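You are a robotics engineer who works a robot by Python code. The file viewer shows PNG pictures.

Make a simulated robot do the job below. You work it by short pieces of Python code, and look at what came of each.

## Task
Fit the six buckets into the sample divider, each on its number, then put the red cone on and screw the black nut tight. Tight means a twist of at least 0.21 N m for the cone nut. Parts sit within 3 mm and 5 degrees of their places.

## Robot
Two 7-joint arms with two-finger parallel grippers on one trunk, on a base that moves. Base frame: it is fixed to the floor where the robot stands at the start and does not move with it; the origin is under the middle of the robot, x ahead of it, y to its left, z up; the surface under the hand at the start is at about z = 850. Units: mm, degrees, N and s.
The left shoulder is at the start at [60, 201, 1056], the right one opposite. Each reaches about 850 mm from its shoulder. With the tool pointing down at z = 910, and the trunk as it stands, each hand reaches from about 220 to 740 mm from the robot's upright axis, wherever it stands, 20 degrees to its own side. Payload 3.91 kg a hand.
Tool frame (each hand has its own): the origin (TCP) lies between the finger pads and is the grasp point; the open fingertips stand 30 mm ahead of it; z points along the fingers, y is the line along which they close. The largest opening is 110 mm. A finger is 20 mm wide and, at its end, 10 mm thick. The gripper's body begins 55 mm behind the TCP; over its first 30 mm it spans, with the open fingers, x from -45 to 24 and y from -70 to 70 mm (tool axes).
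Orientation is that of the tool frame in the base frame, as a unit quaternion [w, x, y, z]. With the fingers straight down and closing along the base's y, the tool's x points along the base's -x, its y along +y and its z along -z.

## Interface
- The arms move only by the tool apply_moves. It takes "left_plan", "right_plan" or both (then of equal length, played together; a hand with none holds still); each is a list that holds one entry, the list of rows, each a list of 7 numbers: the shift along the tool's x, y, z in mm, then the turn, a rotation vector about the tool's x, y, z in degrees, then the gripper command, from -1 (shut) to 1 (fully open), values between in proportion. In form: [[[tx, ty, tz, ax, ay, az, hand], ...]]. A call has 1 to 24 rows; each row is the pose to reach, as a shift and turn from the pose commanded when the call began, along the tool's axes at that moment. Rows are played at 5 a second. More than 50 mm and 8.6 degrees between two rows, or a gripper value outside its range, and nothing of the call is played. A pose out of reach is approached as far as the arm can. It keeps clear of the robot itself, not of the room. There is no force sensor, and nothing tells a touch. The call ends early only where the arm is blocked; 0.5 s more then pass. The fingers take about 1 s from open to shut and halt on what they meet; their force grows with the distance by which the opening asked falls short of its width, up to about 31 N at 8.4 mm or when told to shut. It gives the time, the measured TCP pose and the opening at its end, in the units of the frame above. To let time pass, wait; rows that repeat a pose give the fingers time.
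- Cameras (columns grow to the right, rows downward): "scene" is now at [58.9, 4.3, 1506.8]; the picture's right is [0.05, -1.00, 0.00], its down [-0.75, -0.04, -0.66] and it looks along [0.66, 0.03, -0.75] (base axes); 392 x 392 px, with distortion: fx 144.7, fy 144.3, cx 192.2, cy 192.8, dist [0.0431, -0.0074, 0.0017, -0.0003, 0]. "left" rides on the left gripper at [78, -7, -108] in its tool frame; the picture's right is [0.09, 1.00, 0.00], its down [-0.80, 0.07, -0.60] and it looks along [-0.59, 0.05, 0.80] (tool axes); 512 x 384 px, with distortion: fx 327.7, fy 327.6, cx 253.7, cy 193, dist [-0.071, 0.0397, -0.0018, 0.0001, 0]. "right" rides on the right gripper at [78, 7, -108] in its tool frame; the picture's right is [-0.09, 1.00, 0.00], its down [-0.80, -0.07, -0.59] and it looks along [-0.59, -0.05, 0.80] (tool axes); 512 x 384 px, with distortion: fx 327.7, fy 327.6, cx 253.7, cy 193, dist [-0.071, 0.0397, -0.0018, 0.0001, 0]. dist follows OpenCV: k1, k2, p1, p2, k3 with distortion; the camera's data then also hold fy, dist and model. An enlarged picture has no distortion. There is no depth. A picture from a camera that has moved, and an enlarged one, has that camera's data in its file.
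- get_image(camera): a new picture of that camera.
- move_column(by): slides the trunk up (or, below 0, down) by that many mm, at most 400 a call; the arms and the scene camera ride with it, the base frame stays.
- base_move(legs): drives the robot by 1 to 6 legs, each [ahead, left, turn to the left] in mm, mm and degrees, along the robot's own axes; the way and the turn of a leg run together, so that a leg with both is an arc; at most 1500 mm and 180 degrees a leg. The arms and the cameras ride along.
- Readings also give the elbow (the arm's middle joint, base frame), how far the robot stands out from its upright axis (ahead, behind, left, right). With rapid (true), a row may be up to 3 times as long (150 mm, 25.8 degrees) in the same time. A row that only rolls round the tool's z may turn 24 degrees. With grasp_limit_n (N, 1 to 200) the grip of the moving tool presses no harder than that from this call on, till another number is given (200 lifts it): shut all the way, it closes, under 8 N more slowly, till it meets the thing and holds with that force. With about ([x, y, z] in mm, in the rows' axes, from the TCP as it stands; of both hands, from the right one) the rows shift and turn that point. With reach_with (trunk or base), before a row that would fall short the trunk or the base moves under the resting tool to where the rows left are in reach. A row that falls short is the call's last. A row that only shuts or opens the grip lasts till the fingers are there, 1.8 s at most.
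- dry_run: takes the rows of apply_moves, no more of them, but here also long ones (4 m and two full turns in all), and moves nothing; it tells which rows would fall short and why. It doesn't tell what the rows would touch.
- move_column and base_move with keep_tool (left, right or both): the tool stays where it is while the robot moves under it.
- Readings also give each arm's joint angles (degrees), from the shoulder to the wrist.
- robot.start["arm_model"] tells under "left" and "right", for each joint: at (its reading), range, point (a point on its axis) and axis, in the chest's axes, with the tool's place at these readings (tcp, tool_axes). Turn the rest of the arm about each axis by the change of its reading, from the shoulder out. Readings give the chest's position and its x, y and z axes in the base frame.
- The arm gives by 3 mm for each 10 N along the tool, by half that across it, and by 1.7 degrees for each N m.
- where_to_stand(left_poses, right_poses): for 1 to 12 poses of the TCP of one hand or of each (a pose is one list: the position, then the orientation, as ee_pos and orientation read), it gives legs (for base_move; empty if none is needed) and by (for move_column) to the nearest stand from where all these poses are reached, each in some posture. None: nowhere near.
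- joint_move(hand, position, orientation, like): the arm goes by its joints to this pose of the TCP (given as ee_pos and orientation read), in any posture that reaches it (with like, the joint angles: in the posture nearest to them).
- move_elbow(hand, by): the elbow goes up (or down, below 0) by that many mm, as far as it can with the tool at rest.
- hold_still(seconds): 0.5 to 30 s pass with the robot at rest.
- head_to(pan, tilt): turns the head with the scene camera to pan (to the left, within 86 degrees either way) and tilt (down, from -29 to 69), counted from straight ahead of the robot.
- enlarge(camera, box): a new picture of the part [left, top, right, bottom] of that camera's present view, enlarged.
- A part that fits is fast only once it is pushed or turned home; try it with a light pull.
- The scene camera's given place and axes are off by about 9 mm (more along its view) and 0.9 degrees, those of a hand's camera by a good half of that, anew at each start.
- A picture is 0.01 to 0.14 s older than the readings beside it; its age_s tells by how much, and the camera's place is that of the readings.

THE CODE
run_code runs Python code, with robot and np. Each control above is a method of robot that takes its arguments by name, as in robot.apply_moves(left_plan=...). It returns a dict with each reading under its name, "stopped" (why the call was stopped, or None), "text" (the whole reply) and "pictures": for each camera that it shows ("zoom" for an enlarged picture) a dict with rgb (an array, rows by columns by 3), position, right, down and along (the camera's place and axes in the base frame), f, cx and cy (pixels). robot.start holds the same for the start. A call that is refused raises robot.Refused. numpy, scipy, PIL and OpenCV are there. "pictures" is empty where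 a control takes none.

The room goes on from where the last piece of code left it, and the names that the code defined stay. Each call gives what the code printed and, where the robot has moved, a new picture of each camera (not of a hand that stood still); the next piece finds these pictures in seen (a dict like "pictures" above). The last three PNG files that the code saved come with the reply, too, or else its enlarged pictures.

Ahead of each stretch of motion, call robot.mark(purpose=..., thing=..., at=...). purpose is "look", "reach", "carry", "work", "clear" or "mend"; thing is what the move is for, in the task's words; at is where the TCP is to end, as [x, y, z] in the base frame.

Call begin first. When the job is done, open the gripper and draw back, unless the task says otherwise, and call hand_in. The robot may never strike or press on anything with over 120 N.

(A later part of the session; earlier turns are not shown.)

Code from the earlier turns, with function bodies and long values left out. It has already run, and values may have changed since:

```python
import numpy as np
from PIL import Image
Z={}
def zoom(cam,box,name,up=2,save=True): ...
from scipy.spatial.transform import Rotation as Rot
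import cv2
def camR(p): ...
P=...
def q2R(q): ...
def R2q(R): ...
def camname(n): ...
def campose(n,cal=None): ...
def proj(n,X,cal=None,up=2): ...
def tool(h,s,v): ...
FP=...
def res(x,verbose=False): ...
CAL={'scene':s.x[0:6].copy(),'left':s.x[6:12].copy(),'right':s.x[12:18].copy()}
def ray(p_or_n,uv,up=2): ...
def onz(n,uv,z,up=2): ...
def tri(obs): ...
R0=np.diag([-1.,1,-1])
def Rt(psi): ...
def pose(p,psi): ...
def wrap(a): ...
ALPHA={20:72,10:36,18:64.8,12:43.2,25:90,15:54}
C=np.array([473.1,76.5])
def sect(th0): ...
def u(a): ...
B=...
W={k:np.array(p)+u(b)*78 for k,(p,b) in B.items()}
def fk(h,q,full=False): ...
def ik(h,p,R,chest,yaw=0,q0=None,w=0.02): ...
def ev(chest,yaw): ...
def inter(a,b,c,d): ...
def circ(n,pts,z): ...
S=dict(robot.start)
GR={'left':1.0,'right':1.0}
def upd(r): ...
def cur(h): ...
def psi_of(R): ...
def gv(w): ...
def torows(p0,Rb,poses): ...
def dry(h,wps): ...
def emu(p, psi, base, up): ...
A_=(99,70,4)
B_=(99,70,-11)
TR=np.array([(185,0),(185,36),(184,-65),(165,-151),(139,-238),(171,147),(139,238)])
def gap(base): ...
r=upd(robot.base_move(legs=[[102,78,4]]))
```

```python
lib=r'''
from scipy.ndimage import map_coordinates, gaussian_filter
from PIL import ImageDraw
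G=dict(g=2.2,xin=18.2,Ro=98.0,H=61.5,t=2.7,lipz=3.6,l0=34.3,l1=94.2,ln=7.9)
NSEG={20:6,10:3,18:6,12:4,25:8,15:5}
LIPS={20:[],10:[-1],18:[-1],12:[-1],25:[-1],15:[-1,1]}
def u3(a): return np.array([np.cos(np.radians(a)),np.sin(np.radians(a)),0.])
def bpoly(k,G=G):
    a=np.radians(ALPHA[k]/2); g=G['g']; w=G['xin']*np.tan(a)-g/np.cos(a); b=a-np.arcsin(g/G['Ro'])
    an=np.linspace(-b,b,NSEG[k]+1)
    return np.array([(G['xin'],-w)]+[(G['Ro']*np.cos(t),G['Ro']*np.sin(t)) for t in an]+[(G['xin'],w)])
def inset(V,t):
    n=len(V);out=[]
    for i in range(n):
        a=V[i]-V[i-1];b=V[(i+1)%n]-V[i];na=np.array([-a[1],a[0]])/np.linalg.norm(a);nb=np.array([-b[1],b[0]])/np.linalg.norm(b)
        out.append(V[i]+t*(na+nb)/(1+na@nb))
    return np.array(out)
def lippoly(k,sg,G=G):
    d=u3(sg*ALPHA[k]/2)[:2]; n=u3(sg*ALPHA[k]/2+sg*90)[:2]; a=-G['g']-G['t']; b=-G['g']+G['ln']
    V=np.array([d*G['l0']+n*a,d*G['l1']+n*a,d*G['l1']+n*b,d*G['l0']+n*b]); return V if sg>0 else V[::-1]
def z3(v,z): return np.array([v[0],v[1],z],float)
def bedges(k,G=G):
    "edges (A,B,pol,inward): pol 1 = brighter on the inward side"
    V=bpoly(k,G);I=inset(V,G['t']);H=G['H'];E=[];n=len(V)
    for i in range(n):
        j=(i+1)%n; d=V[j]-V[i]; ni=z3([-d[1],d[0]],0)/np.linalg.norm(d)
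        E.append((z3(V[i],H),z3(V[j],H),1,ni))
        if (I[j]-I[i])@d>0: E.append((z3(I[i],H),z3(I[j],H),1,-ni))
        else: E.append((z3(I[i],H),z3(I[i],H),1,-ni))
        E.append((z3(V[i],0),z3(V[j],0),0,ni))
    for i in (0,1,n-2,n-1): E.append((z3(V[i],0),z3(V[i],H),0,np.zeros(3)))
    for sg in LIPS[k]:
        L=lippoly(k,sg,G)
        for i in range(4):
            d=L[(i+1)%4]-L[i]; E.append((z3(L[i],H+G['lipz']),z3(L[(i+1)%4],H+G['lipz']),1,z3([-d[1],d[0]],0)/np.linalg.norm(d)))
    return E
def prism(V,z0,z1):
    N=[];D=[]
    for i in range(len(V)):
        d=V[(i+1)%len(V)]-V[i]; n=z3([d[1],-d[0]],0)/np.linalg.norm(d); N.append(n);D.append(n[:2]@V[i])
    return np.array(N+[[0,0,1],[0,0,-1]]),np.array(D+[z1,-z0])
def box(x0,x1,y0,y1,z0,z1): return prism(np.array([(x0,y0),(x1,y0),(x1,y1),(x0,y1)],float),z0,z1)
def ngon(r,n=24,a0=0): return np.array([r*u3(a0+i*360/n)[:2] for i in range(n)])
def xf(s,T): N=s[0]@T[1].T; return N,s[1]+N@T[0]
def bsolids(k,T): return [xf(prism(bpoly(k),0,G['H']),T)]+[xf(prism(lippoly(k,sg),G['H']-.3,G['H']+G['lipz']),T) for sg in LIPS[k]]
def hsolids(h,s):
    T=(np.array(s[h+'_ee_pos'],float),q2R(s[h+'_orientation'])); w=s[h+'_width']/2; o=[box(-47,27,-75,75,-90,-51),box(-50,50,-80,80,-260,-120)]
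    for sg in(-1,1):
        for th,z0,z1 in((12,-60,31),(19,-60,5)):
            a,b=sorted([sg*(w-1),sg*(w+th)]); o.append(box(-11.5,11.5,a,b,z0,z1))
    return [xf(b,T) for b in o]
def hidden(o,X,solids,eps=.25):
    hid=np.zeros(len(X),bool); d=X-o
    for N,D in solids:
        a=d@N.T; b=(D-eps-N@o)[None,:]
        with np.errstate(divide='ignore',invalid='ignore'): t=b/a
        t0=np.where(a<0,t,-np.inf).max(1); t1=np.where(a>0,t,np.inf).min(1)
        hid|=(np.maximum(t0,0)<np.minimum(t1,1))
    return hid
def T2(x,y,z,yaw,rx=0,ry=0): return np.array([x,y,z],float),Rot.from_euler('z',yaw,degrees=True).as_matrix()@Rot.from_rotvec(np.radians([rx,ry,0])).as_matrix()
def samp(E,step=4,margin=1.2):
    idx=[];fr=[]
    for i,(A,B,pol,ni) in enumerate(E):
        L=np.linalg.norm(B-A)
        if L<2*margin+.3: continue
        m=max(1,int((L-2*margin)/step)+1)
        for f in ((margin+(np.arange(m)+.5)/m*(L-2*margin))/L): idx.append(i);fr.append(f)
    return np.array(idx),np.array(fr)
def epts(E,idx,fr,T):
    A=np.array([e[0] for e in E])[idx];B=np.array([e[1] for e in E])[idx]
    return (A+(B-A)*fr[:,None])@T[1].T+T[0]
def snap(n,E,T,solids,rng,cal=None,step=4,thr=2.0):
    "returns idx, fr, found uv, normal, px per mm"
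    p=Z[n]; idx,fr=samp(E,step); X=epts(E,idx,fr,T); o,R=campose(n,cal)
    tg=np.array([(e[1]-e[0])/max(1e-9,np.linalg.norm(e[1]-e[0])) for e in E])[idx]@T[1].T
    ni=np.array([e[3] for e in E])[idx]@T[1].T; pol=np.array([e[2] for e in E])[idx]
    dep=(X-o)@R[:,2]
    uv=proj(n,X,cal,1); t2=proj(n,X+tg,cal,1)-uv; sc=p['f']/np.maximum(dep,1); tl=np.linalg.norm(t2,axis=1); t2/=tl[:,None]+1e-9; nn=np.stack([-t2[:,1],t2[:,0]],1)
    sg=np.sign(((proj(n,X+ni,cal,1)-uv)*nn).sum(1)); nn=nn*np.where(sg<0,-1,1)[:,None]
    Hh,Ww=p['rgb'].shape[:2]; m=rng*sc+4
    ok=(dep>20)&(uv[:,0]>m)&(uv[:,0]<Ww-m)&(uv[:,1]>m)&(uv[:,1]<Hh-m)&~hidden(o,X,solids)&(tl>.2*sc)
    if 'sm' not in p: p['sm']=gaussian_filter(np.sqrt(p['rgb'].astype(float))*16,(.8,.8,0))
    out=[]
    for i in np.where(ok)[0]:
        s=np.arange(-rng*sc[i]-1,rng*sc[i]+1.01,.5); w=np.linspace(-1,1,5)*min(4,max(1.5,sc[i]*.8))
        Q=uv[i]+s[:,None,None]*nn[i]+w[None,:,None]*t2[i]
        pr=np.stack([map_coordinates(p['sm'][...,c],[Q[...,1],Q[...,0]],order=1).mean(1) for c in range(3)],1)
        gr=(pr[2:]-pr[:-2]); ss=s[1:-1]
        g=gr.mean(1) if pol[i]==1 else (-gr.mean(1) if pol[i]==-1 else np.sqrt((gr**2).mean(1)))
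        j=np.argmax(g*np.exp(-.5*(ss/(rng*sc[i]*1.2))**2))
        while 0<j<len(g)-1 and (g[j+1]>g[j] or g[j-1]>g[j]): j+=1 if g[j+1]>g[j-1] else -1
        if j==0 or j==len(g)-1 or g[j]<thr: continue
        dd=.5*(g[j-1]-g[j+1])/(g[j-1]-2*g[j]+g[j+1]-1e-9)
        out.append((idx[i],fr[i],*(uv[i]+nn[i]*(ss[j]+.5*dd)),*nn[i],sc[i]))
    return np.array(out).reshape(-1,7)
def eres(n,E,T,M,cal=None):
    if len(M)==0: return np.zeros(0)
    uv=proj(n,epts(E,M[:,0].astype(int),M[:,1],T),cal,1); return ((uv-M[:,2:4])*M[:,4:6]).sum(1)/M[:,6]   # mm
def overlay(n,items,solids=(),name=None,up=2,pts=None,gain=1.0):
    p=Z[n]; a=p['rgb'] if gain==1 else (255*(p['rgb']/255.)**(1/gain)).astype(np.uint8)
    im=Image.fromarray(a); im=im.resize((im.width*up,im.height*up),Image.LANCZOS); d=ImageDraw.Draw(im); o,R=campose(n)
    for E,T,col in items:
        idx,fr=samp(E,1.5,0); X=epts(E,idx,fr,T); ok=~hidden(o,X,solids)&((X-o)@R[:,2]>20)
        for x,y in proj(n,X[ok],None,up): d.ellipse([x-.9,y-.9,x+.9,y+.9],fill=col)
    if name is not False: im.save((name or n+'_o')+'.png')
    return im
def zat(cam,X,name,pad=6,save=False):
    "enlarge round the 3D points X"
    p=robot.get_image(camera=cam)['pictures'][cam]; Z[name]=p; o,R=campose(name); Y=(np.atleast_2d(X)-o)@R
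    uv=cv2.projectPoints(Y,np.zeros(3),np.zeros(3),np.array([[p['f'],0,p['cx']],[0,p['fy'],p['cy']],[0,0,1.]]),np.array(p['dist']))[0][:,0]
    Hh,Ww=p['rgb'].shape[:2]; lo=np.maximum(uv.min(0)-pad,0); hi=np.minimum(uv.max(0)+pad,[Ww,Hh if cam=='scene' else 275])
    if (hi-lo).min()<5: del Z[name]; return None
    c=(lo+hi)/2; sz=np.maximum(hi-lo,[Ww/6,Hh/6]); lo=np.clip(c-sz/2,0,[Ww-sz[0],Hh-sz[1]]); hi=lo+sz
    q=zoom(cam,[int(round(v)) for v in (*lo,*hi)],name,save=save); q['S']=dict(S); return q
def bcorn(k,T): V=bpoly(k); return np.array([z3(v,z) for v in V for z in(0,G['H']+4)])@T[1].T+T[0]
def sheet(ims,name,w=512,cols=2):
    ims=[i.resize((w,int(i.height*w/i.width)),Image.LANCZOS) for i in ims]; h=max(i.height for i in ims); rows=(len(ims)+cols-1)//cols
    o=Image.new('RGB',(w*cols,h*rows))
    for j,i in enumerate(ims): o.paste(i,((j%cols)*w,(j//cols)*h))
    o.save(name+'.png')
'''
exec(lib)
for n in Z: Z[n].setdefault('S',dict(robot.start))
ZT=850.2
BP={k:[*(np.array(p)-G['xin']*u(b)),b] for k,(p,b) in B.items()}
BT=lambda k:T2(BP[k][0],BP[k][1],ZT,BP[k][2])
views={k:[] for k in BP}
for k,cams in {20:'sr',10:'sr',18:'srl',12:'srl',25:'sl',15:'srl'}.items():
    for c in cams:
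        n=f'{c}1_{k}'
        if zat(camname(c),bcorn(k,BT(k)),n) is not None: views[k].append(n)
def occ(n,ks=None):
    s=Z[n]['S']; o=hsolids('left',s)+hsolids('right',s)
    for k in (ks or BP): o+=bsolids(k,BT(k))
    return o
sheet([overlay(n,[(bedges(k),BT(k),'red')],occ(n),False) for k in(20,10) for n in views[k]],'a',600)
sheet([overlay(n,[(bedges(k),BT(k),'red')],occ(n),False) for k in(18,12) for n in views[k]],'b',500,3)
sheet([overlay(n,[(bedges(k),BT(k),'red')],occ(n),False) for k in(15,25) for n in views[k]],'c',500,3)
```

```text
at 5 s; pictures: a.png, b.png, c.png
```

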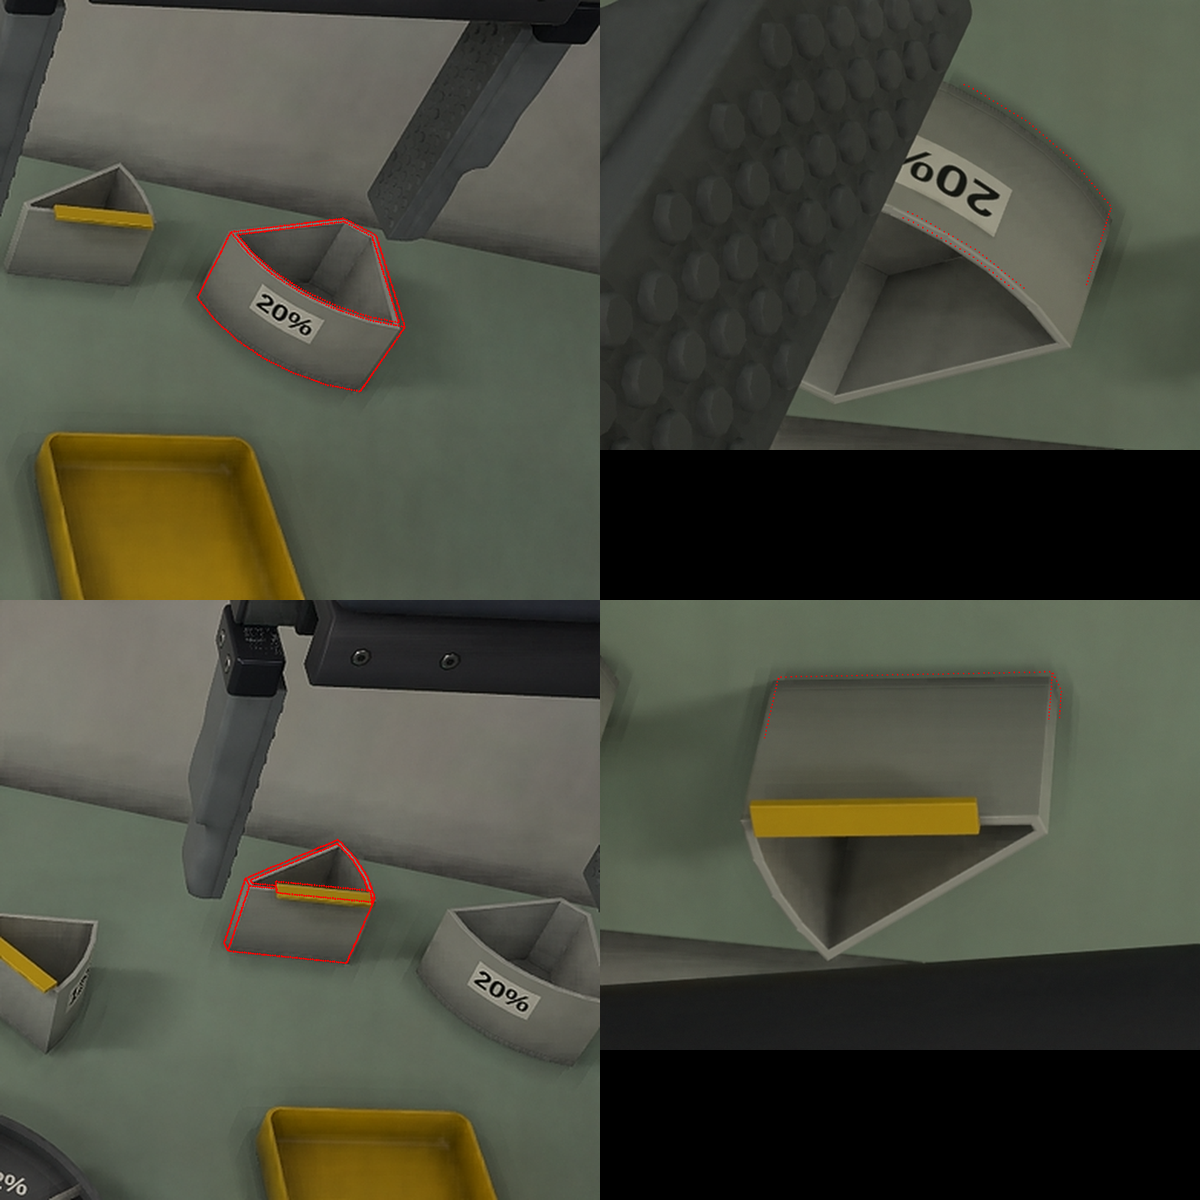

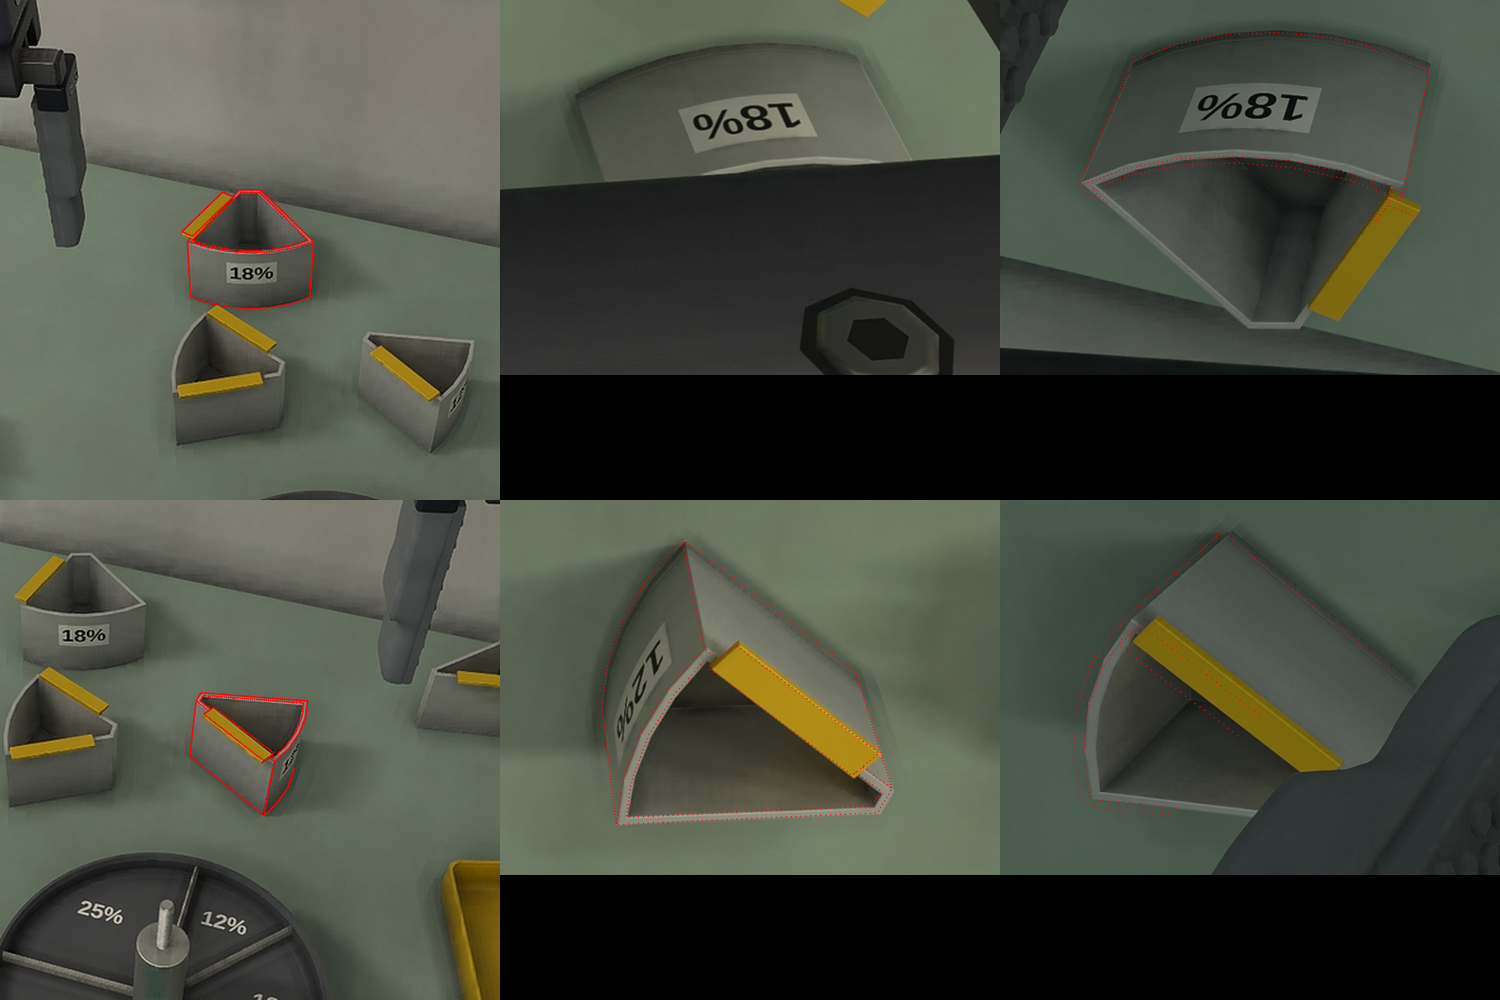

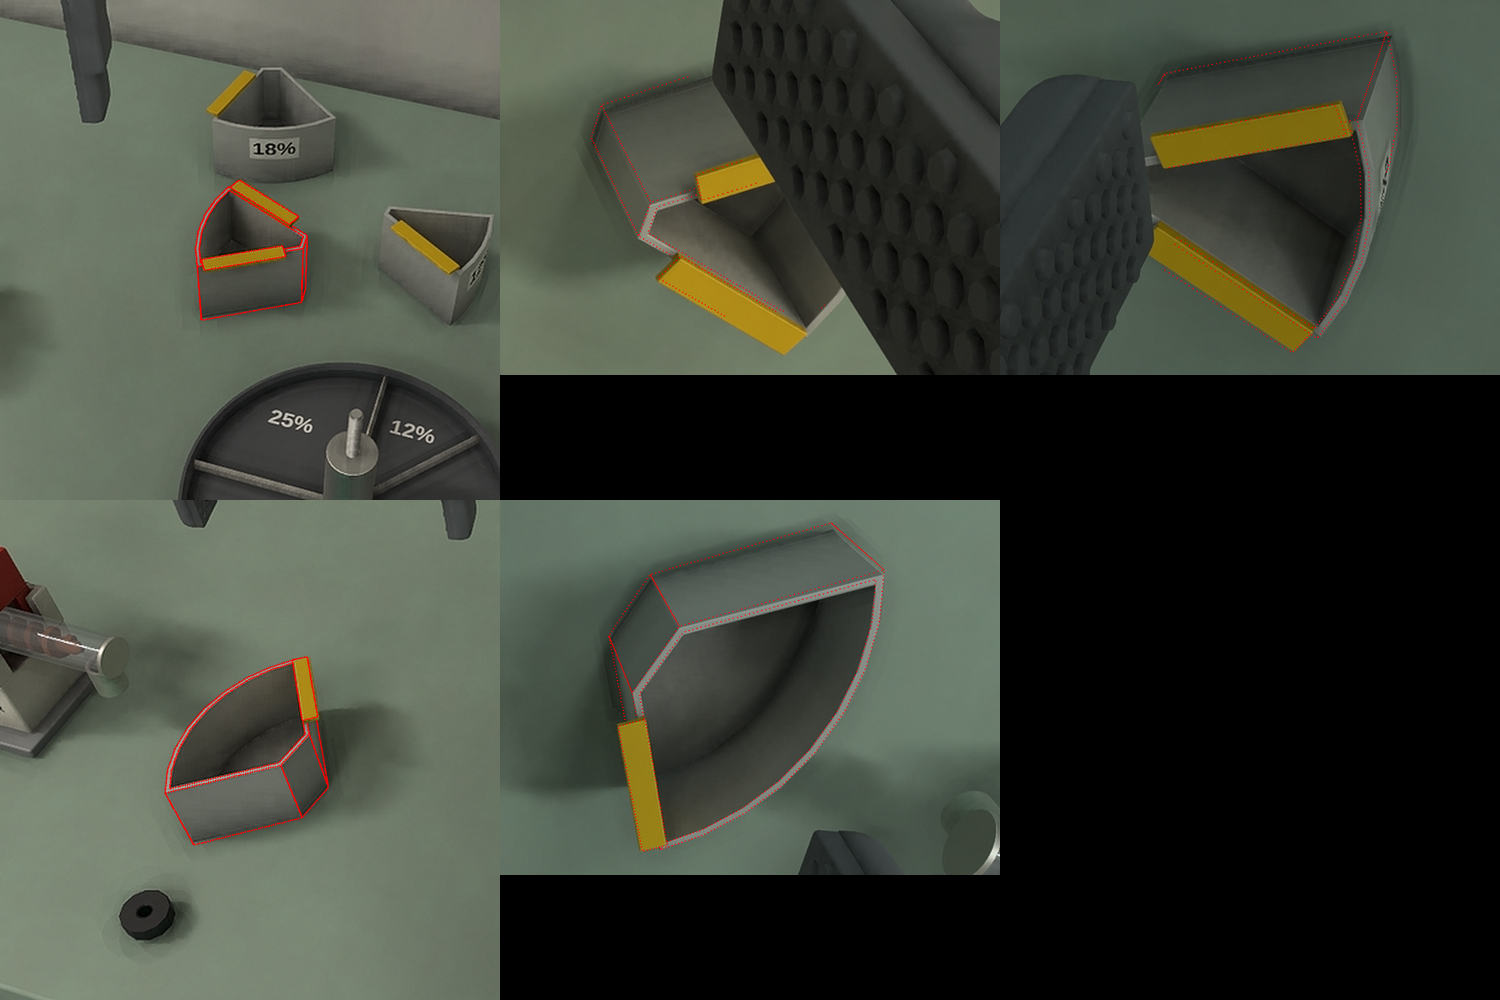

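```python
lib2=r'''
def hsolids(h,s):
    T=(np.array(s[h+'_ee_pos'],float),q2R(s[h+'_orientation'])); w=s[h+'_width']/2; o=[box(-47,18,-75,75,-90,-54),box(-50,50,-80,80,-260,-120)]
    for sg in(-1,1):
        for th,z0,z1 in((12,-60,31),(19,-60,5)):
            a,b=sorted([sg*(w-1),sg*(w+th)]); o.append(box(-11.5,11.5,a,b,z0,z1))
    return [xf(b,T) for b in o]
D=dict(cx=473.5,cy=76.5,th=-10.4,zf=900.5,rh=15.,zh=65.2,rs=3.1,zs=104.5,rr=103.5,zr=13.,rw=1.6,rz=7.5,rz1=4.)
RIBA=[0,-43.2,-108,-144,-216,-270]
def ring(r,z,pol,n=48):
    V=ngon(r/np.cos(np.pi/n)**.67,n); return [(z3(V[i],z),z3(V[(i+1)%n],z),pol,-z3(V[i]+V[(i+1)%n],0)/(2*r)) for i in range(n)]
def DT(D=D): return T2(D['cx'],D['cy'],D['zf'],D['th'])
def dedges(D=D,o=None):
    E=ring(D['rh'],D['zh'],0,24)+ring(D['rr'],D['zr'],0,48)
    for a in RIBA:
        d=u3(a);nn=u3(a+90); c=[(-D['rw'],0),(-D['rw'],D['rz1']),(0,D['rz']),(D['rw'],D['rz1']),(D['rw'],0)]
        sel=o[a] if isinstance(o,dict) else (0,4)
        for j,sg in zip(sel,(1,-1)):
            b=nn*c[j][0]+[0,0,c[j][1]]; E.append((d*22+b,d*92+b,1,nn*sg))
    return E
def ribsel(n):
    T=DT(); o=T[1].T@(campose(n)[0]-T[0]); out={}
    for a in RIBA:
        y=o@u3(a+90); c=[(-D['rw'],0),(-D['rw'],D['rz1']),(0,D['rz']),(D['rw'],D['rz1']),(D['rw'],0)]
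        s=[(p-y)/(o[2]-q) for p,q in c]; out[a]=(int(np.argmin(s)),int(np.argmax(s)))
    return out
def dsolids():
    T=DT(); o=[xf(prism(ngon(D['rh']-.3),0,D['zh']),T),xf(prism(ngon(4.3),0,D['zs']),T)]
    return o
STN={}
def stkey(n): return (camname(n),Z[n]['S']['clock'])
def campose(n,cal=None):
    p=Z[n]; c=(cal or CAL)[camname(n)]
    if 'R' not in p: p['R']=camR(p)
    if 'S' in p: c=c+(cal or CAL).get(stkey(n),0)
    R=p['R']; return np.array(p['position'],float)+R@c[:3], R@Rot.from_rotvec(np.radians(c[3:])).as_matrix()
def gn(blocks,x,priors,it=6,c=.25):
    "blocks: (keys,fn(x)->mm residuals,weight); priors key->(mean,sigma)"
    keys=list(priors); off={};m=0
    for k in keys: off[k]=m; m+=np.size(x[k])
    for _ in range(it):
        Hm=np.zeros((m,m));b=np.zeros(m)
        for k in keys:
            mu,sg=priors[k]; sl=slice(off[k],off[k]+np.size(x[k])); w=np.ones(np.size(x[k]))/np.square(sg)
            Hm[sl,sl]+=np.diag(w); b[sl]+=w*np.ravel(np.array(x[k])-mu)
        for ks,fn,wt,rob in blocks:
            r=fn(x)
            if len(r)==0: continue
            J=[];ix=[]
            for k in ks:
                if k not in off: continue
                v=x[k]
                for j in range(np.size(v)):
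                    if np.ndim(v): vv=np.array(v,float); vv[j]+=1e-3; x[k]=vv
                    else: x[k]=v+1e-3
                    J.append((fn(x)-r)/1e-3); ix.append(off[k]+j)
                x[k]=v
            if not J: continue
            J=np.array(J).T; w=wt/(1+(r/(c*rob))**2) if rob else wt*np.ones(len(r))
            Hm[np.ix_(ix,ix)]+=J.T@(J*w[:,None]); b[ix]+=J.T@(w*r)
        dx=-np.linalg.solve(Hm,b)
        for k in keys: x[k]=np.array(x[k],float)+dx[off[k]:off[k]+np.size(x[k])] if np.ndim(x[k]) else x[k]+dx[off[k]]
    sd=np.sqrt(np.diag(np.linalg.inv(Hm))); return {k:sd[off[k]:off[k]+np.size(x[k])] for k in keys}
OBS=[]   # (view,object,others)
MEAS={}
def occ(n,ks=None):
    s=Z[n]['S']; o=hsolids('left',s)+hsolids('right',s)+dsolids()
    if 'occ' in Z[n]: return o+Z[n]['occ']
    for k in (ks or BP): o+=bsolids(k,BT(k))
    return o
def model(n,k,x=None):
    if k=='div':
        d=D if x is None else {a:x['D'+a] for a in D}
        if 'sel' not in Z[n]: Z[n]['sel']=ribsel(n)
        return dedges(d,Z[n]['sel']),DT(d)
    g=G if x is None else {a:x['G'+a] for a in G}; b=BP[k] if x is None else x[k]
    return bedges(k,g),T2(b[0],b[1],ZT if x is None else x['ZT'],b[2])
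def wview(n,M):
    s=.35 if camname(n)=='scene' else max(.12,.45/np.median(M[:,6])); return min(1,25/len(M))/s**2
def bundle(rngs=(),obs=None,it=4,geom=True):
    global ZT
    for rng in (rngs or [None]):
        if rng:
            for n,k in (obs or OBS): MEAS[n,k]=snap(n,*model(n,k),occ(n),rng)
        x={**{k:v for k,v in CAL.items()},**{k:np.array(v,float) for k,v in BP.items()},**{'G'+a:v for a,v in G.items()},**{'D'+a:v for a,v in D.items()},'ZT':ZT,'fing':FING.copy()}
        pr={'scene':(0,np.array([6]*3+[.6]*3)),'left':(0,np.array([3.5]*3+[.35]*3)),'right':(0,np.array([3.5]*3+[.35]*3)),'ZT':(850,5),'fing':(0,np.array([.7,.7,.7]))}
        for k in BP: pr[k]=(x[k].copy(),10)
        if geom:
            for a in G: pr['G'+a]=(G0[a],1)
        for a in D: pr['D'+a]=(D0[a],3 if a in('cx','cy','th','zf','zr','rr') else 1)
        bl=[]
        for n,k in OBS:
            M=MEAS[n,k]
            if len(M)<4: continue
            sk=stkey(n); x.setdefault(sk,np.zeros(6)); pr[sk]=(0,np.array([.3]*3+[.06]*3))
            ks=[camname(n),sk]+(['D'+a for a in D] if k=='div' else [k,'ZT']+['G'+a for a in G])
            bl.append((ks,lambda x,n=n,k=k,M=M:eres(n,*model(n,k,x),M,x),wview(n,M),2 if camname(n)=='scene' else 1.2))
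        for n,h,v,uv in FP:
            def f(x,n=n,h=h,v=v,uv=uv):
                w=np.array(v,float)+x['fing']*[np.sign(v[0]),np.sign(v[1]),1]
                return (proj(n,tool(h,Z[n]['S'],w),{c:x[c] for c in('scene','left','right')} if n[0]!='s' else x)[0]-uv)/4
            bl.append(([camname(n),'fing']+([stkey(n)] if n[0]=='s' else []),f,1,0))
        for k,ob,fn in PTS:
            for n,uv in ob.items():
                bl.append(([camname(n),stkey(n)]+['D'+a for a in D],lambda x,n=n,uv=uv,fn=fn:(proj(n,fn(x),x)[0]-uv)/2,1,0))
        sd=gn(bl,x,pr,it)
        for k in x:
            if isinstance(k,tuple) or k in('scene','left','right'): CAL[k]=x[k]
        for k in BP: BP[k]=list(x[k])
        for a in G: G[a]=x['G'+a]
        for a in D: D[a]=x['D'+a]
        ZT=x['ZT']; FING[:]=x['fing']
    return sd
def report(sd):
    for k in('scene','left','right'): print(k,CAL[k],sd[k])
    print('ZT',round(ZT,2),sd['ZT'],'fing',FING); print({a:round(float(v),2) for a,v in G.items()}); print({a:round(float(v),2) for a,v in D.items()},sd['Dcx'],sd['Dcy'],sd['Dzf'])
    for k in BP: print(k,np.array(BP[k]),sd[k])
def rms(obs):
    for n,k in obs:
        r=eres(n,*model(n,k),MEAS[n,k]); print(n,k,len(r),round(float(np.median(np.abs(r))),2) if len(r) else None,end=' | ')
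    print()
'''
exec(lib2)
G0=dict(G);D0=dict(D);FING=np.zeros(3)
PTS=[('stud',{**P['stud'],'l_d2':(205,560)},lambda x:np.array([x['Dcx'],x['Dcy'],x['Dzf']+x['Dzs']]))]
dv=np.array([z3(C+104*u(a),z) for a in range(0,360,20) for z in(900,914)]+[z3(C,1006)])
for c in 'srl': zat(camname(c),dv,c+'1_div')
OBS+=[(n,k) for k in views for n in views[k]]+[('s_b1',18),('s_b1',15),('s_b1',12),('s_b2',20),('s_b2',10),('s_b3',25),('l_b1',12),('l_b1',18),('l_15',15),('l_b2',25),('r_f2',12),('r_f1',20)]
OBS+=[(n,'div') for n in('s_div','l_div','r_div','l_d2','s1_div','r1_div','l1_div')]
import time;t=time.time()
sd=bundle([3.5,2,1.2]); report(sd); rms(OBS); print(time.time()-t)
for k in CAL:
    if isinstance(k,tuple): print(k,CAL[k])
sheet([overlay(n,[(*model(n,k),'red')],occ(n),False) for n,k in OBS if k=='div' and n!='s_div'],'a',700,2)
sheet([overlay(n,[(*model(n,k),'red')],occ(n),False) for n,k in OBS if k!='div' and n[:2] in('r1','l1')],'b',500,3)
```

```text
scene [-11.93   0.61   3.61  -1.14   0.38  -0.77] [0.6  0.63 0.97 0.05 0.07 0.07]
left [-1.9  -4.55 -1.88  0.54 -0.03 -0.44] [0.25 0.45 0.94 0.05 0.06 0.07]
right [-2.81  3.77  6.22  0.08  0.09  0.5 ] [0.25 0.46 0.93 0.06 0.06 0.06]
ZT 849.39 [1.12] fing [-0.32  1.   -0.22]
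{'g': 2.37, 'xin': 18.02, 'Ro': 98.12, 'H': 60.2, 't': 2.97, 'lipz': 3.95, 'l0': 34.18, 'l1': 94.08, 'ln': 8.25}
{'cx': 471.29, 'cy': 76.3, 'th': -10.77, 'zf': 900.36, 'rh': 15.01, 'zh': 64.89, 'rs': 3.1, 'zs': 104.95, 'rr': 103.1, 'zr': 11.57, 'rw': 1.57, 'rz': 8.84, 'rz1': 5.48} [0.56] [0.23] [1.06]
20 [ 790.81 -331.87  140.34] [0.99 0.73 0.13]
10 [766.04 -95.13 -73.46] [0.87 0.53 0.13]
18 [ 898.06  174.86 -171.65] [0.97 0.59 0.1 ]
12 [ 728.56   82.7  -111.3 ] [0.77 0.43 0.09]
25 [560.36 352.6   69.08] [0.68 0.48 0.1 ]
15 [678.98 105.4   82.45] [0.72 0.37 0.09]
s1_20 20 199 0.22 | r1_20 20 96 0.07 | s1_10 10 173 0.19 | r1_10 10 170 0.06 | s1_18 18 162 0.21 | r1_18 18 77 0.08 | l1_18 18 178 0.11 | s1_12 12 143 0.13 | r1_12 12 190 0.06 | l1_12 12 97 0.05 | s1_25 25 235 0.16 | l1_25 25 238 0.13 | s1_15 15 194 0.13 | r1_15 15 98 0.1 | l1_15 15 150 0.07 | s_b1 18 136 0.18 | s_b1 15 190 0.13 | s_b1 12 158 0.19 | s_b2 20 197 0.23 | s_b2 10 118 0.2 | s_b3 25 237 0.21 | l_b1 12 94 0.1 | l_b1 18 108 0.19 | l_15 15 192 0.06 | l_b2 25 153 0.15 | r_f2 12 165 0.11 | r_f1 20 96 0.19 | s_div div 344 0.08 | l_div div 292 0.12 | r_div div 280 0.09 | l_d2 div 71 0.03 | s1_div div 328 0.07 | r1_div div 288 0.09 | l1_div div 143 0.04 | 
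20.055516719818115
('scene', 5.3) [ 0.09 -0.01  0.07  0.   -0.    0.  ]
('right', 5.3) [0.15 0.07 0.5  0.05 0.01 0.07]
('left', 5.3) [ 0.06  0.36 -0.71  0.02 -0.06 -0.01]
('scene', 0.0) [-0.12  0.02 -0.06 -0.01  0.01 -0.01]
('left', 0.0) [-0.03 -0.44  0.66  0.01  0.07  0.01]
('right', 0.0) [ 0.02  0.13 -0.46 -0.06  0.01 -0.03]
at 5 s; pictures: b.png
```

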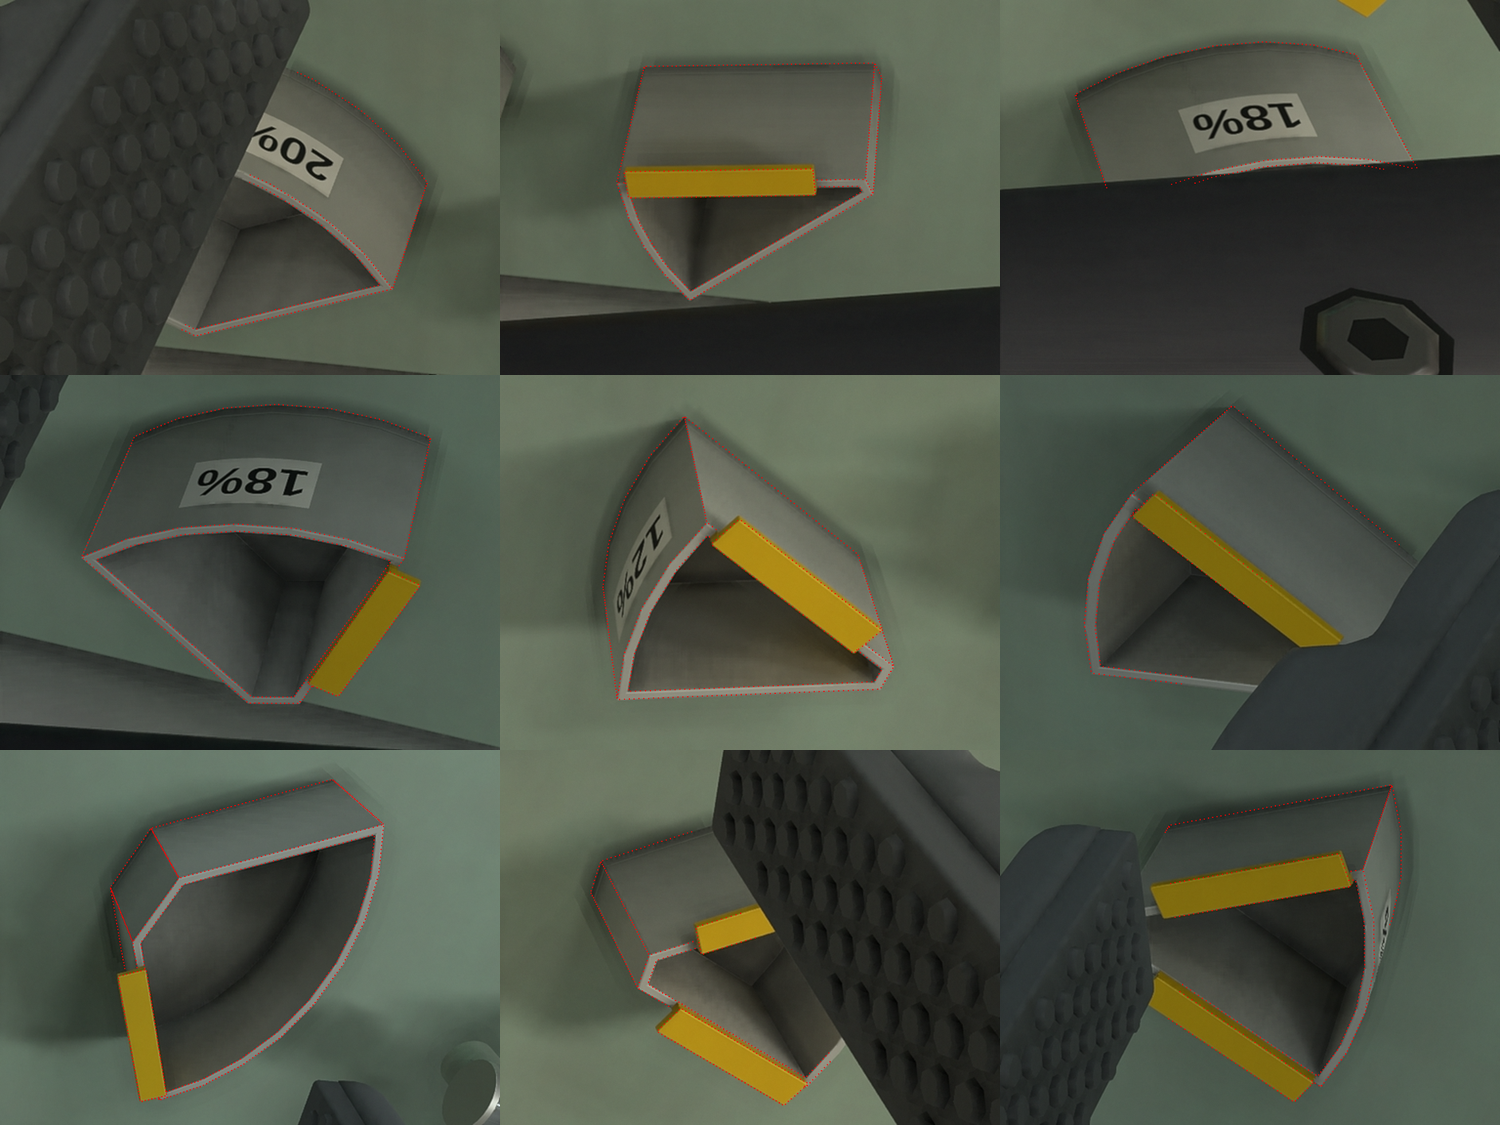

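```python
lib3=r'''
def Rt(psi,lean=0): return Rot.from_euler('z',psi,degrees=True).as_matrix()@R0@Rot.from_euler('y',lean,degrees=True).as_matrix()
def path(h,wps,v=42.,w=8.,blend=60.,acc=.34,n=None,vend=None):
    "wps: (xyz,psi,lean,width or None); returns states [x,y,z,psi,lean,grip]"
    Wp=[np.array(ST[h],float)]
    for p,ps,le,wd in wps: Wp.append(np.array([*p,ps,le,Wp[-1][5] if wd is None else (-1 if wd<0 else gv(wd))],float))
    pts=[Wp[0]]
    for i in range(1,len(Wp)-1):
        a,b,c=Wp[i-1:i+2]; la=np.linalg.norm((b-a)[:3]); lc=np.linalg.norm((c-b)[:3]); bl=blend[i-1] if np.ndim(blend) else blend
        fa=min(bl/max(la,1e-6),.5 if i>1 else .9); fc=min(bl/max(lc,1e-6),.5 if i<len(Wp)-2 else .9)
        A=b+(a-b)*fa; Cc=b+(c-b)*fc
        pts+=[(1-t)**2*A+2*t*(1-t)*b+t*t*Cc for t in np.linspace(0,1,12)]
    pts=np.array(pts+[Wp[-1]]); d=np.diff(pts,axis=0)
    cost=np.maximum(np.linalg.norm(d[:,:3],axis=1)/v,np.hypot(d[:,3],d[:,4])/w)+1e-9; sc=np.r_[0,np.cumsum(cost)]; L=sc[-1]
    def prof(m):
        k=np.arange(m); return np.minimum(1,np.minimum((k+1)*acc,(m-k)*(vend or acc)))
    m=1
    while prof(m).sum()<L: m+=1
    m=max(m,n or 0); pf=prof(m); ss=np.cumsum(pf)/pf.sum()*L
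    return np.stack([np.interp(ss,sc,pts[:,j]) for j in range(6)],1)
def play(plans,**kw):
    "plans: hand -> states; plays them (in calls of 24 rows)"
    m=max(len(p) for p in plans.values()); plans={h:np.vstack([p]+[p[-1:]]*(m-len(p))) for h,p in plans.items()}
    for a in range(0,m,24):
        args={}
        for h,p in plans.items():
            args[h+'_plan']=[torows(*CMD[h],[(q[:3],Rt(q[3],q[4]),q[5]) for q in p[a:a+24]])]
        r=upd(robot.apply_moves(**args,**kw))
        for h,p in plans.items():
            q=p[a:a+24][-1]; ST[h]=q.copy(); CMD[h]=(q[:3].copy(),Rt(q[3],q[4]))
        if r['stopped']:
            print('STOPPED',r['text']); break
    for h in plans: show(h)
    return r
def show(h):
    p,R=cur(h); print(h,'t',S['clock'],'cmd',ST[h],'meas-cmd',p-CMD[h][0],'rot',np.degrees(Rot.from_matrix(R@CMD[h][1].T).as_rotvec()),'w',S[h+'_width'],'q',S[h+'_joint angles'],'chest',S['chest position'])
def resync(h):
    p,R=cur(h); CMD[h]=(p,R); ps=psi_of(R); ps=ps if h not in ST else ST[h][3]+wrap(ps-ST[h][3])
    ST[h]=np.array([*p,ps,ST[h][4] if h in ST else 0,ST[h][5] if h in ST else 1.])
def test(h,pl):
    pl=pl[np.unique(np.linspace(0,len(pl)-1,min(24,len(pl))).round().astype(int))]
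    return robot.dry_run(**{h+'_plan':[torows(*CMD[h],[(q[:3],Rt(q[3],q[4]),q[5]) for q in pl])]})['text']
def seg(k,j):
    "middle of the wall of segment j (0 = clockwise end): local point, local angle"
    V=bpoly(k); a,b=V[1+j],V[2+j]; m=(a+b)/2; an=np.degrees(np.arctan2(m[1],m[0])); return m-u(an)*G['t']/2,an
def wallpose(k,j,T):
    m,an=seg(k,j); return T[0]+T[1]@z3(m,G['H']),np.degrees(np.arctan2(T[1][1,0],T[1][0,0]))+an
'''
exec(lib3)
ST={};CMD={}
for h in('left','right'): resync(h)
p,an=wallpose(20,3,BT(20)); print(p,an)
ps=an-90
pl=path('right',[(p+[0,0,110],ps,0,30),(p+[0,0,55],ps,0,30)],blend=80)
print(len(pl),test('right',pl))
robot.mark(purpose='reach',thing='20% bucket',at=[float(a) for a in p+[0,0,2]])
r=play({'right':pl})
```

```text
[ 711.   -278.26  909.59] 146.10702679889025
14 every row is in reach
right t 9.7 cmd [ 711.   -278.26  964.59   56.11    0.     -0.45] meas-cmd [-0.1  -0.34  1.41] rot [-0.11  0.2   0.2 ] w 30.0 q [11.4, 49.6, -2.4, 49.8, -18.4, 76.6, -62.4] chest [79.3, 61.2, 1055.2]
at 10 s; pictures: scene, right
```

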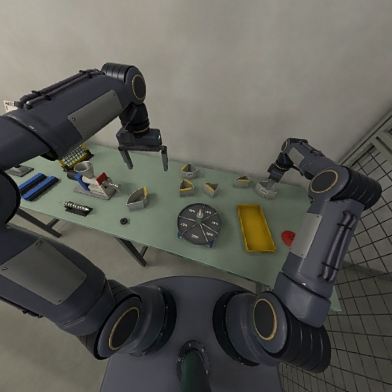

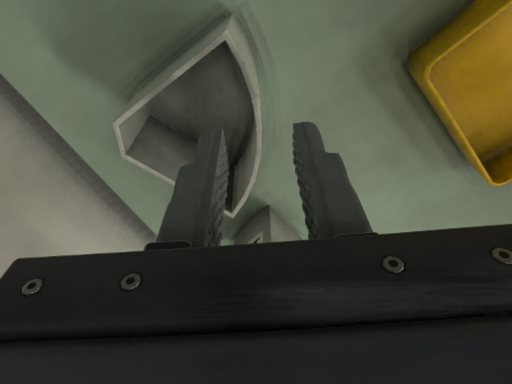

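```python
src=lib2.split('def bundle')[1].split('def report')[0].replace("np.array([.3]*3+[.06]*3)","np.array([.7]*3+[.12]*3)")
exec('def bundle'+src)
zat('right',bcorn(20,BT(20)),'r2_20',pad=10)
zat('scene',bcorn(20,BT(20)),'s2_20',pad=10)
zoom('right',[180,100,350,228],'r2_f')['S']=dict(S)
overlay('r2_20',[(*model('r2_20',20),'red')],occ('r2_20'))
OBS+=[('r2_20',20)]
sd=bundle([2.5,1.2],obs=OBS[-1:]); report(sd); rms(OBS[-1:]); print(CAL[stkey('r2_20')])
overlay('r2_20',[(*model('r2_20',20),'red')],occ('r2_20'),'a')
print(wallpose(20,3,BT(20)))
w=S['right_width']/2
for v in [(10,-w,30),(-10,-w,30),(10,w,30),(-10,w,30)]:
    print(v,proj('r2_f',tool('right',S,np.array(v)+FING*[np.sign(v[0]),np.sign(v[1]),1]),{c:CAL[c] for c in('scene','left','right')}))
```

```text
scene [-11.77   0.38   3.83  -1.14   0.35  -0.77] [0.8  0.79 1.12 0.09 0.1  0.1 ]
left [-2.02 -4.58 -1.71  0.52  0.   -0.45] [0.33 0.48 0.95 0.08 0.09 0.09]
right [-2.92  3.93  6.37  0.16  0.12  0.48] [0.31 0.48 0.93 0.08 0.09 0.09]
ZT 849.52 [0.96] fing [-0.34  0.95 -0.21]
{'g': 2.4, 'xin': 18.05, 'Ro': 98.09, 'H': 60.19, 't': 2.95, 'lipz': 3.96, 'l0': 34.18, 'l1': 94.05, 'ln': 8.25}
{'cx': 471.29, 'cy': 76.5, 'th': -10.74, 'zf': 900.57, 'rh': 14.99, 'zh': 64.86, 'rs': 3.1, 'zs': 104.89, 'rr': 103.05, 'zr': 11.53, 'rw': 1.57, 'rz': 8.81, 'rz1': 5.51} [0.53] [0.32] [0.94]
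20 [ 790.81 -331.28  140.4 ] [0.79 0.65 0.12]
10 [765.89 -94.65 -73.44] [0.67 0.53 0.13]
18 [ 897.81  175.19 -171.63] [0.8  0.64 0.1 ]
12 [ 728.42   83.03 -111.27] [0.63 0.48 0.09]
25 [560.24 352.73  69.1 ] [0.68 0.55 0.1 ]
15 [678.87 105.65  82.48] [0.6  0.43 0.09]
r2_20 20 157 0.15 | 
[-0.06 -0.14  0.12  0.12  0.07  0.06]
(array([ 710.96, -277.76,  909.7 ]), np.float64(146.1666179395725))
(10, -15.0, 30) [[249.51 178.98]]
(-10, -15.0, 30) [[285.87 397.3 ]]
(10, 15.0, 30) [[674.09 141.2 ]]
(-10, 15.0, 30) [[679.87 364.6 ]]
at 10 s; pictures: r2_f.png, r2_20_o.png, a.png
```

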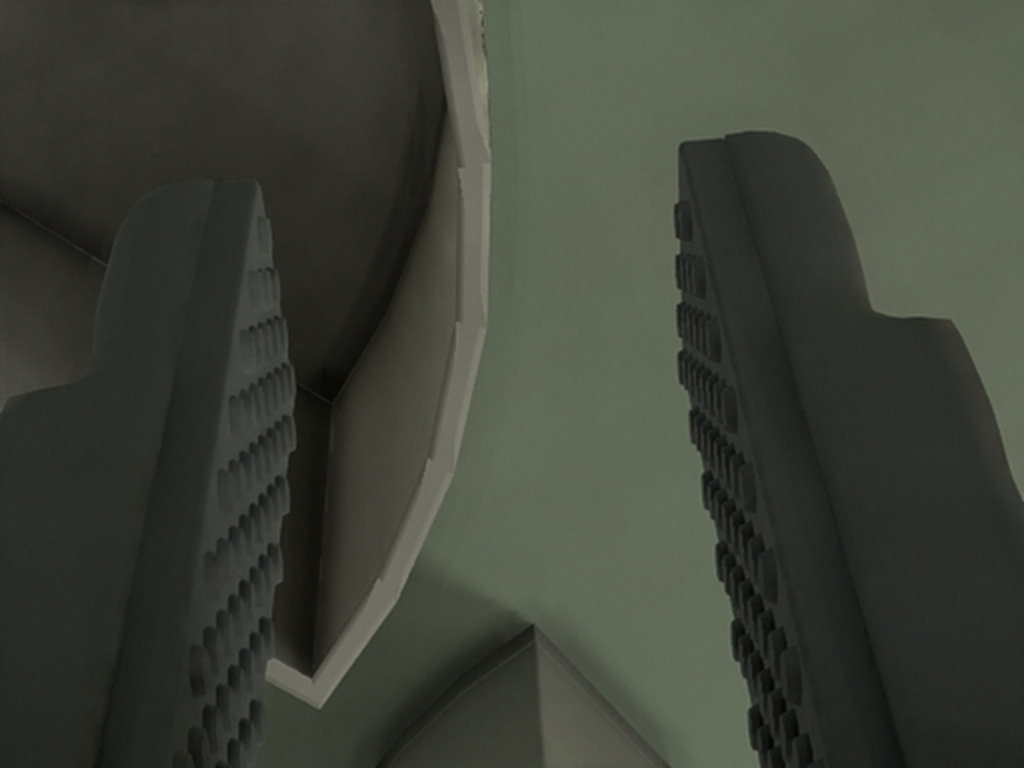

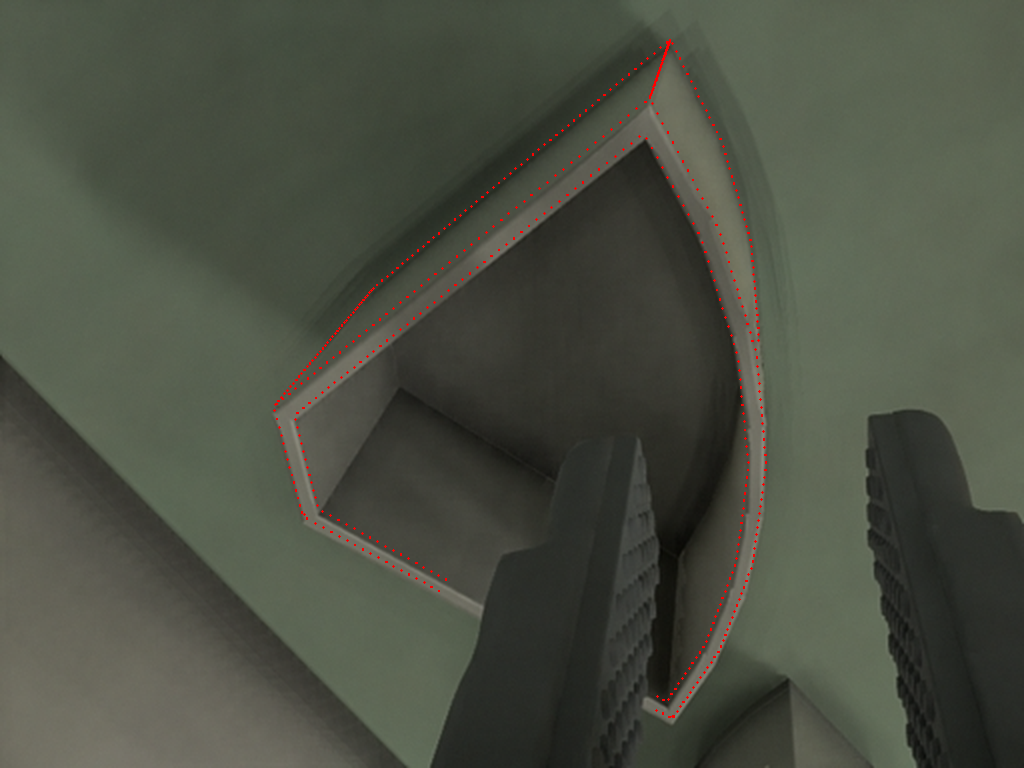

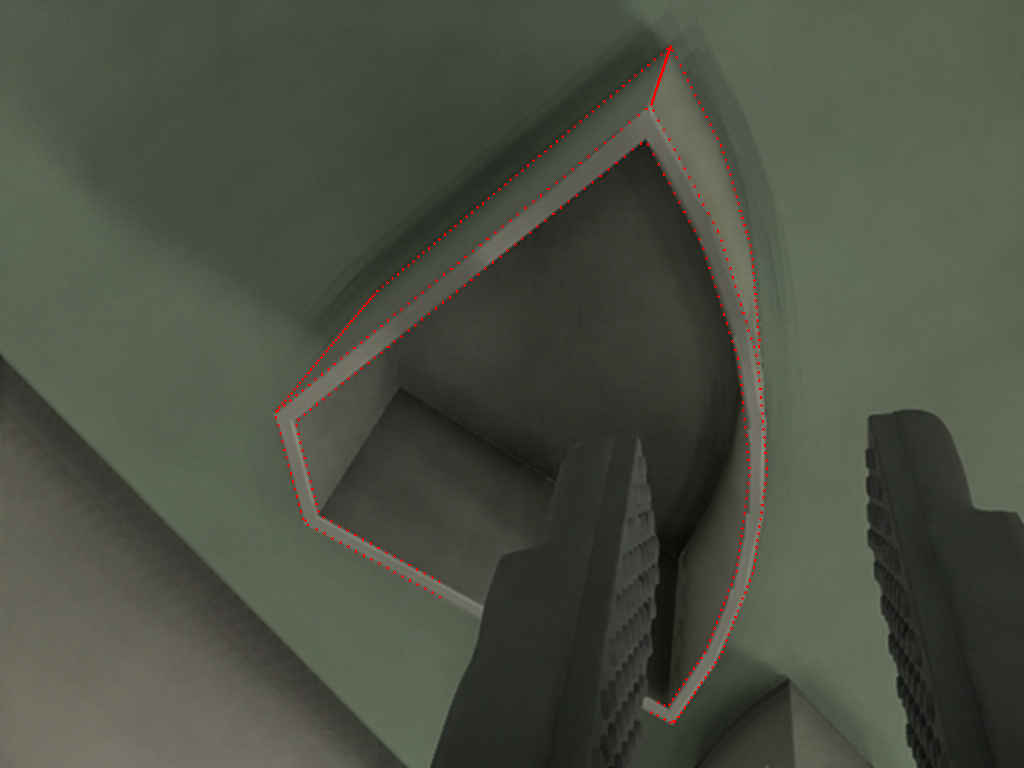

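```python
FP+=[('r2_f','right',(10,-15,30),(259,182)),('r2_f','right',(10,15,30),(680,143))]
sd=bundle(); print(CAL['right'],FING)
T=BT(20)
for q in [(490,165),(487,325),(452,470),(397,598),(321,708)]:
    l=T[1].T@(onz('r2_f',q,ZT+G['H'])-T[0]); print(np.hypot(*l[:2]).round(2),np.degrees(np.arctan2(l[1],l[0])).round(2))
p,an=wallpose(20,3,BT(20)); print(p,an)
pl=path('right',[(p+[0,0,1.5],an-90,0,22)],v=22)
pl=np.vstack([pl,pl[-1:],pl[-1:]]); pl[-1,5]=-1
r=play({'right':pl})
```

```text
[-3.21  3.87  6.51  0.17  0.14  0.47] [-0.39  0.87 -0.23]
97.88 4.69
98.0 -4.86
97.7 -14.64
97.84 -24.57
98.02 -34.63
[ 711.19 -277.86  909.48] 146.17787925527642
right t 11.8 cmd [ 711.19 -277.86  910.98   56.18    0.     -1.  ] meas-cmd [ 0.41 -0.24  1.12] rot [0.   0.   0.13] w 3.5 q [13.0, 53.1, -2.6, 52.7, -18.5, 69.9, -62.0] chest [79.4, 61.2, 1055.2]
at 12 s; pictures: scene, right
```

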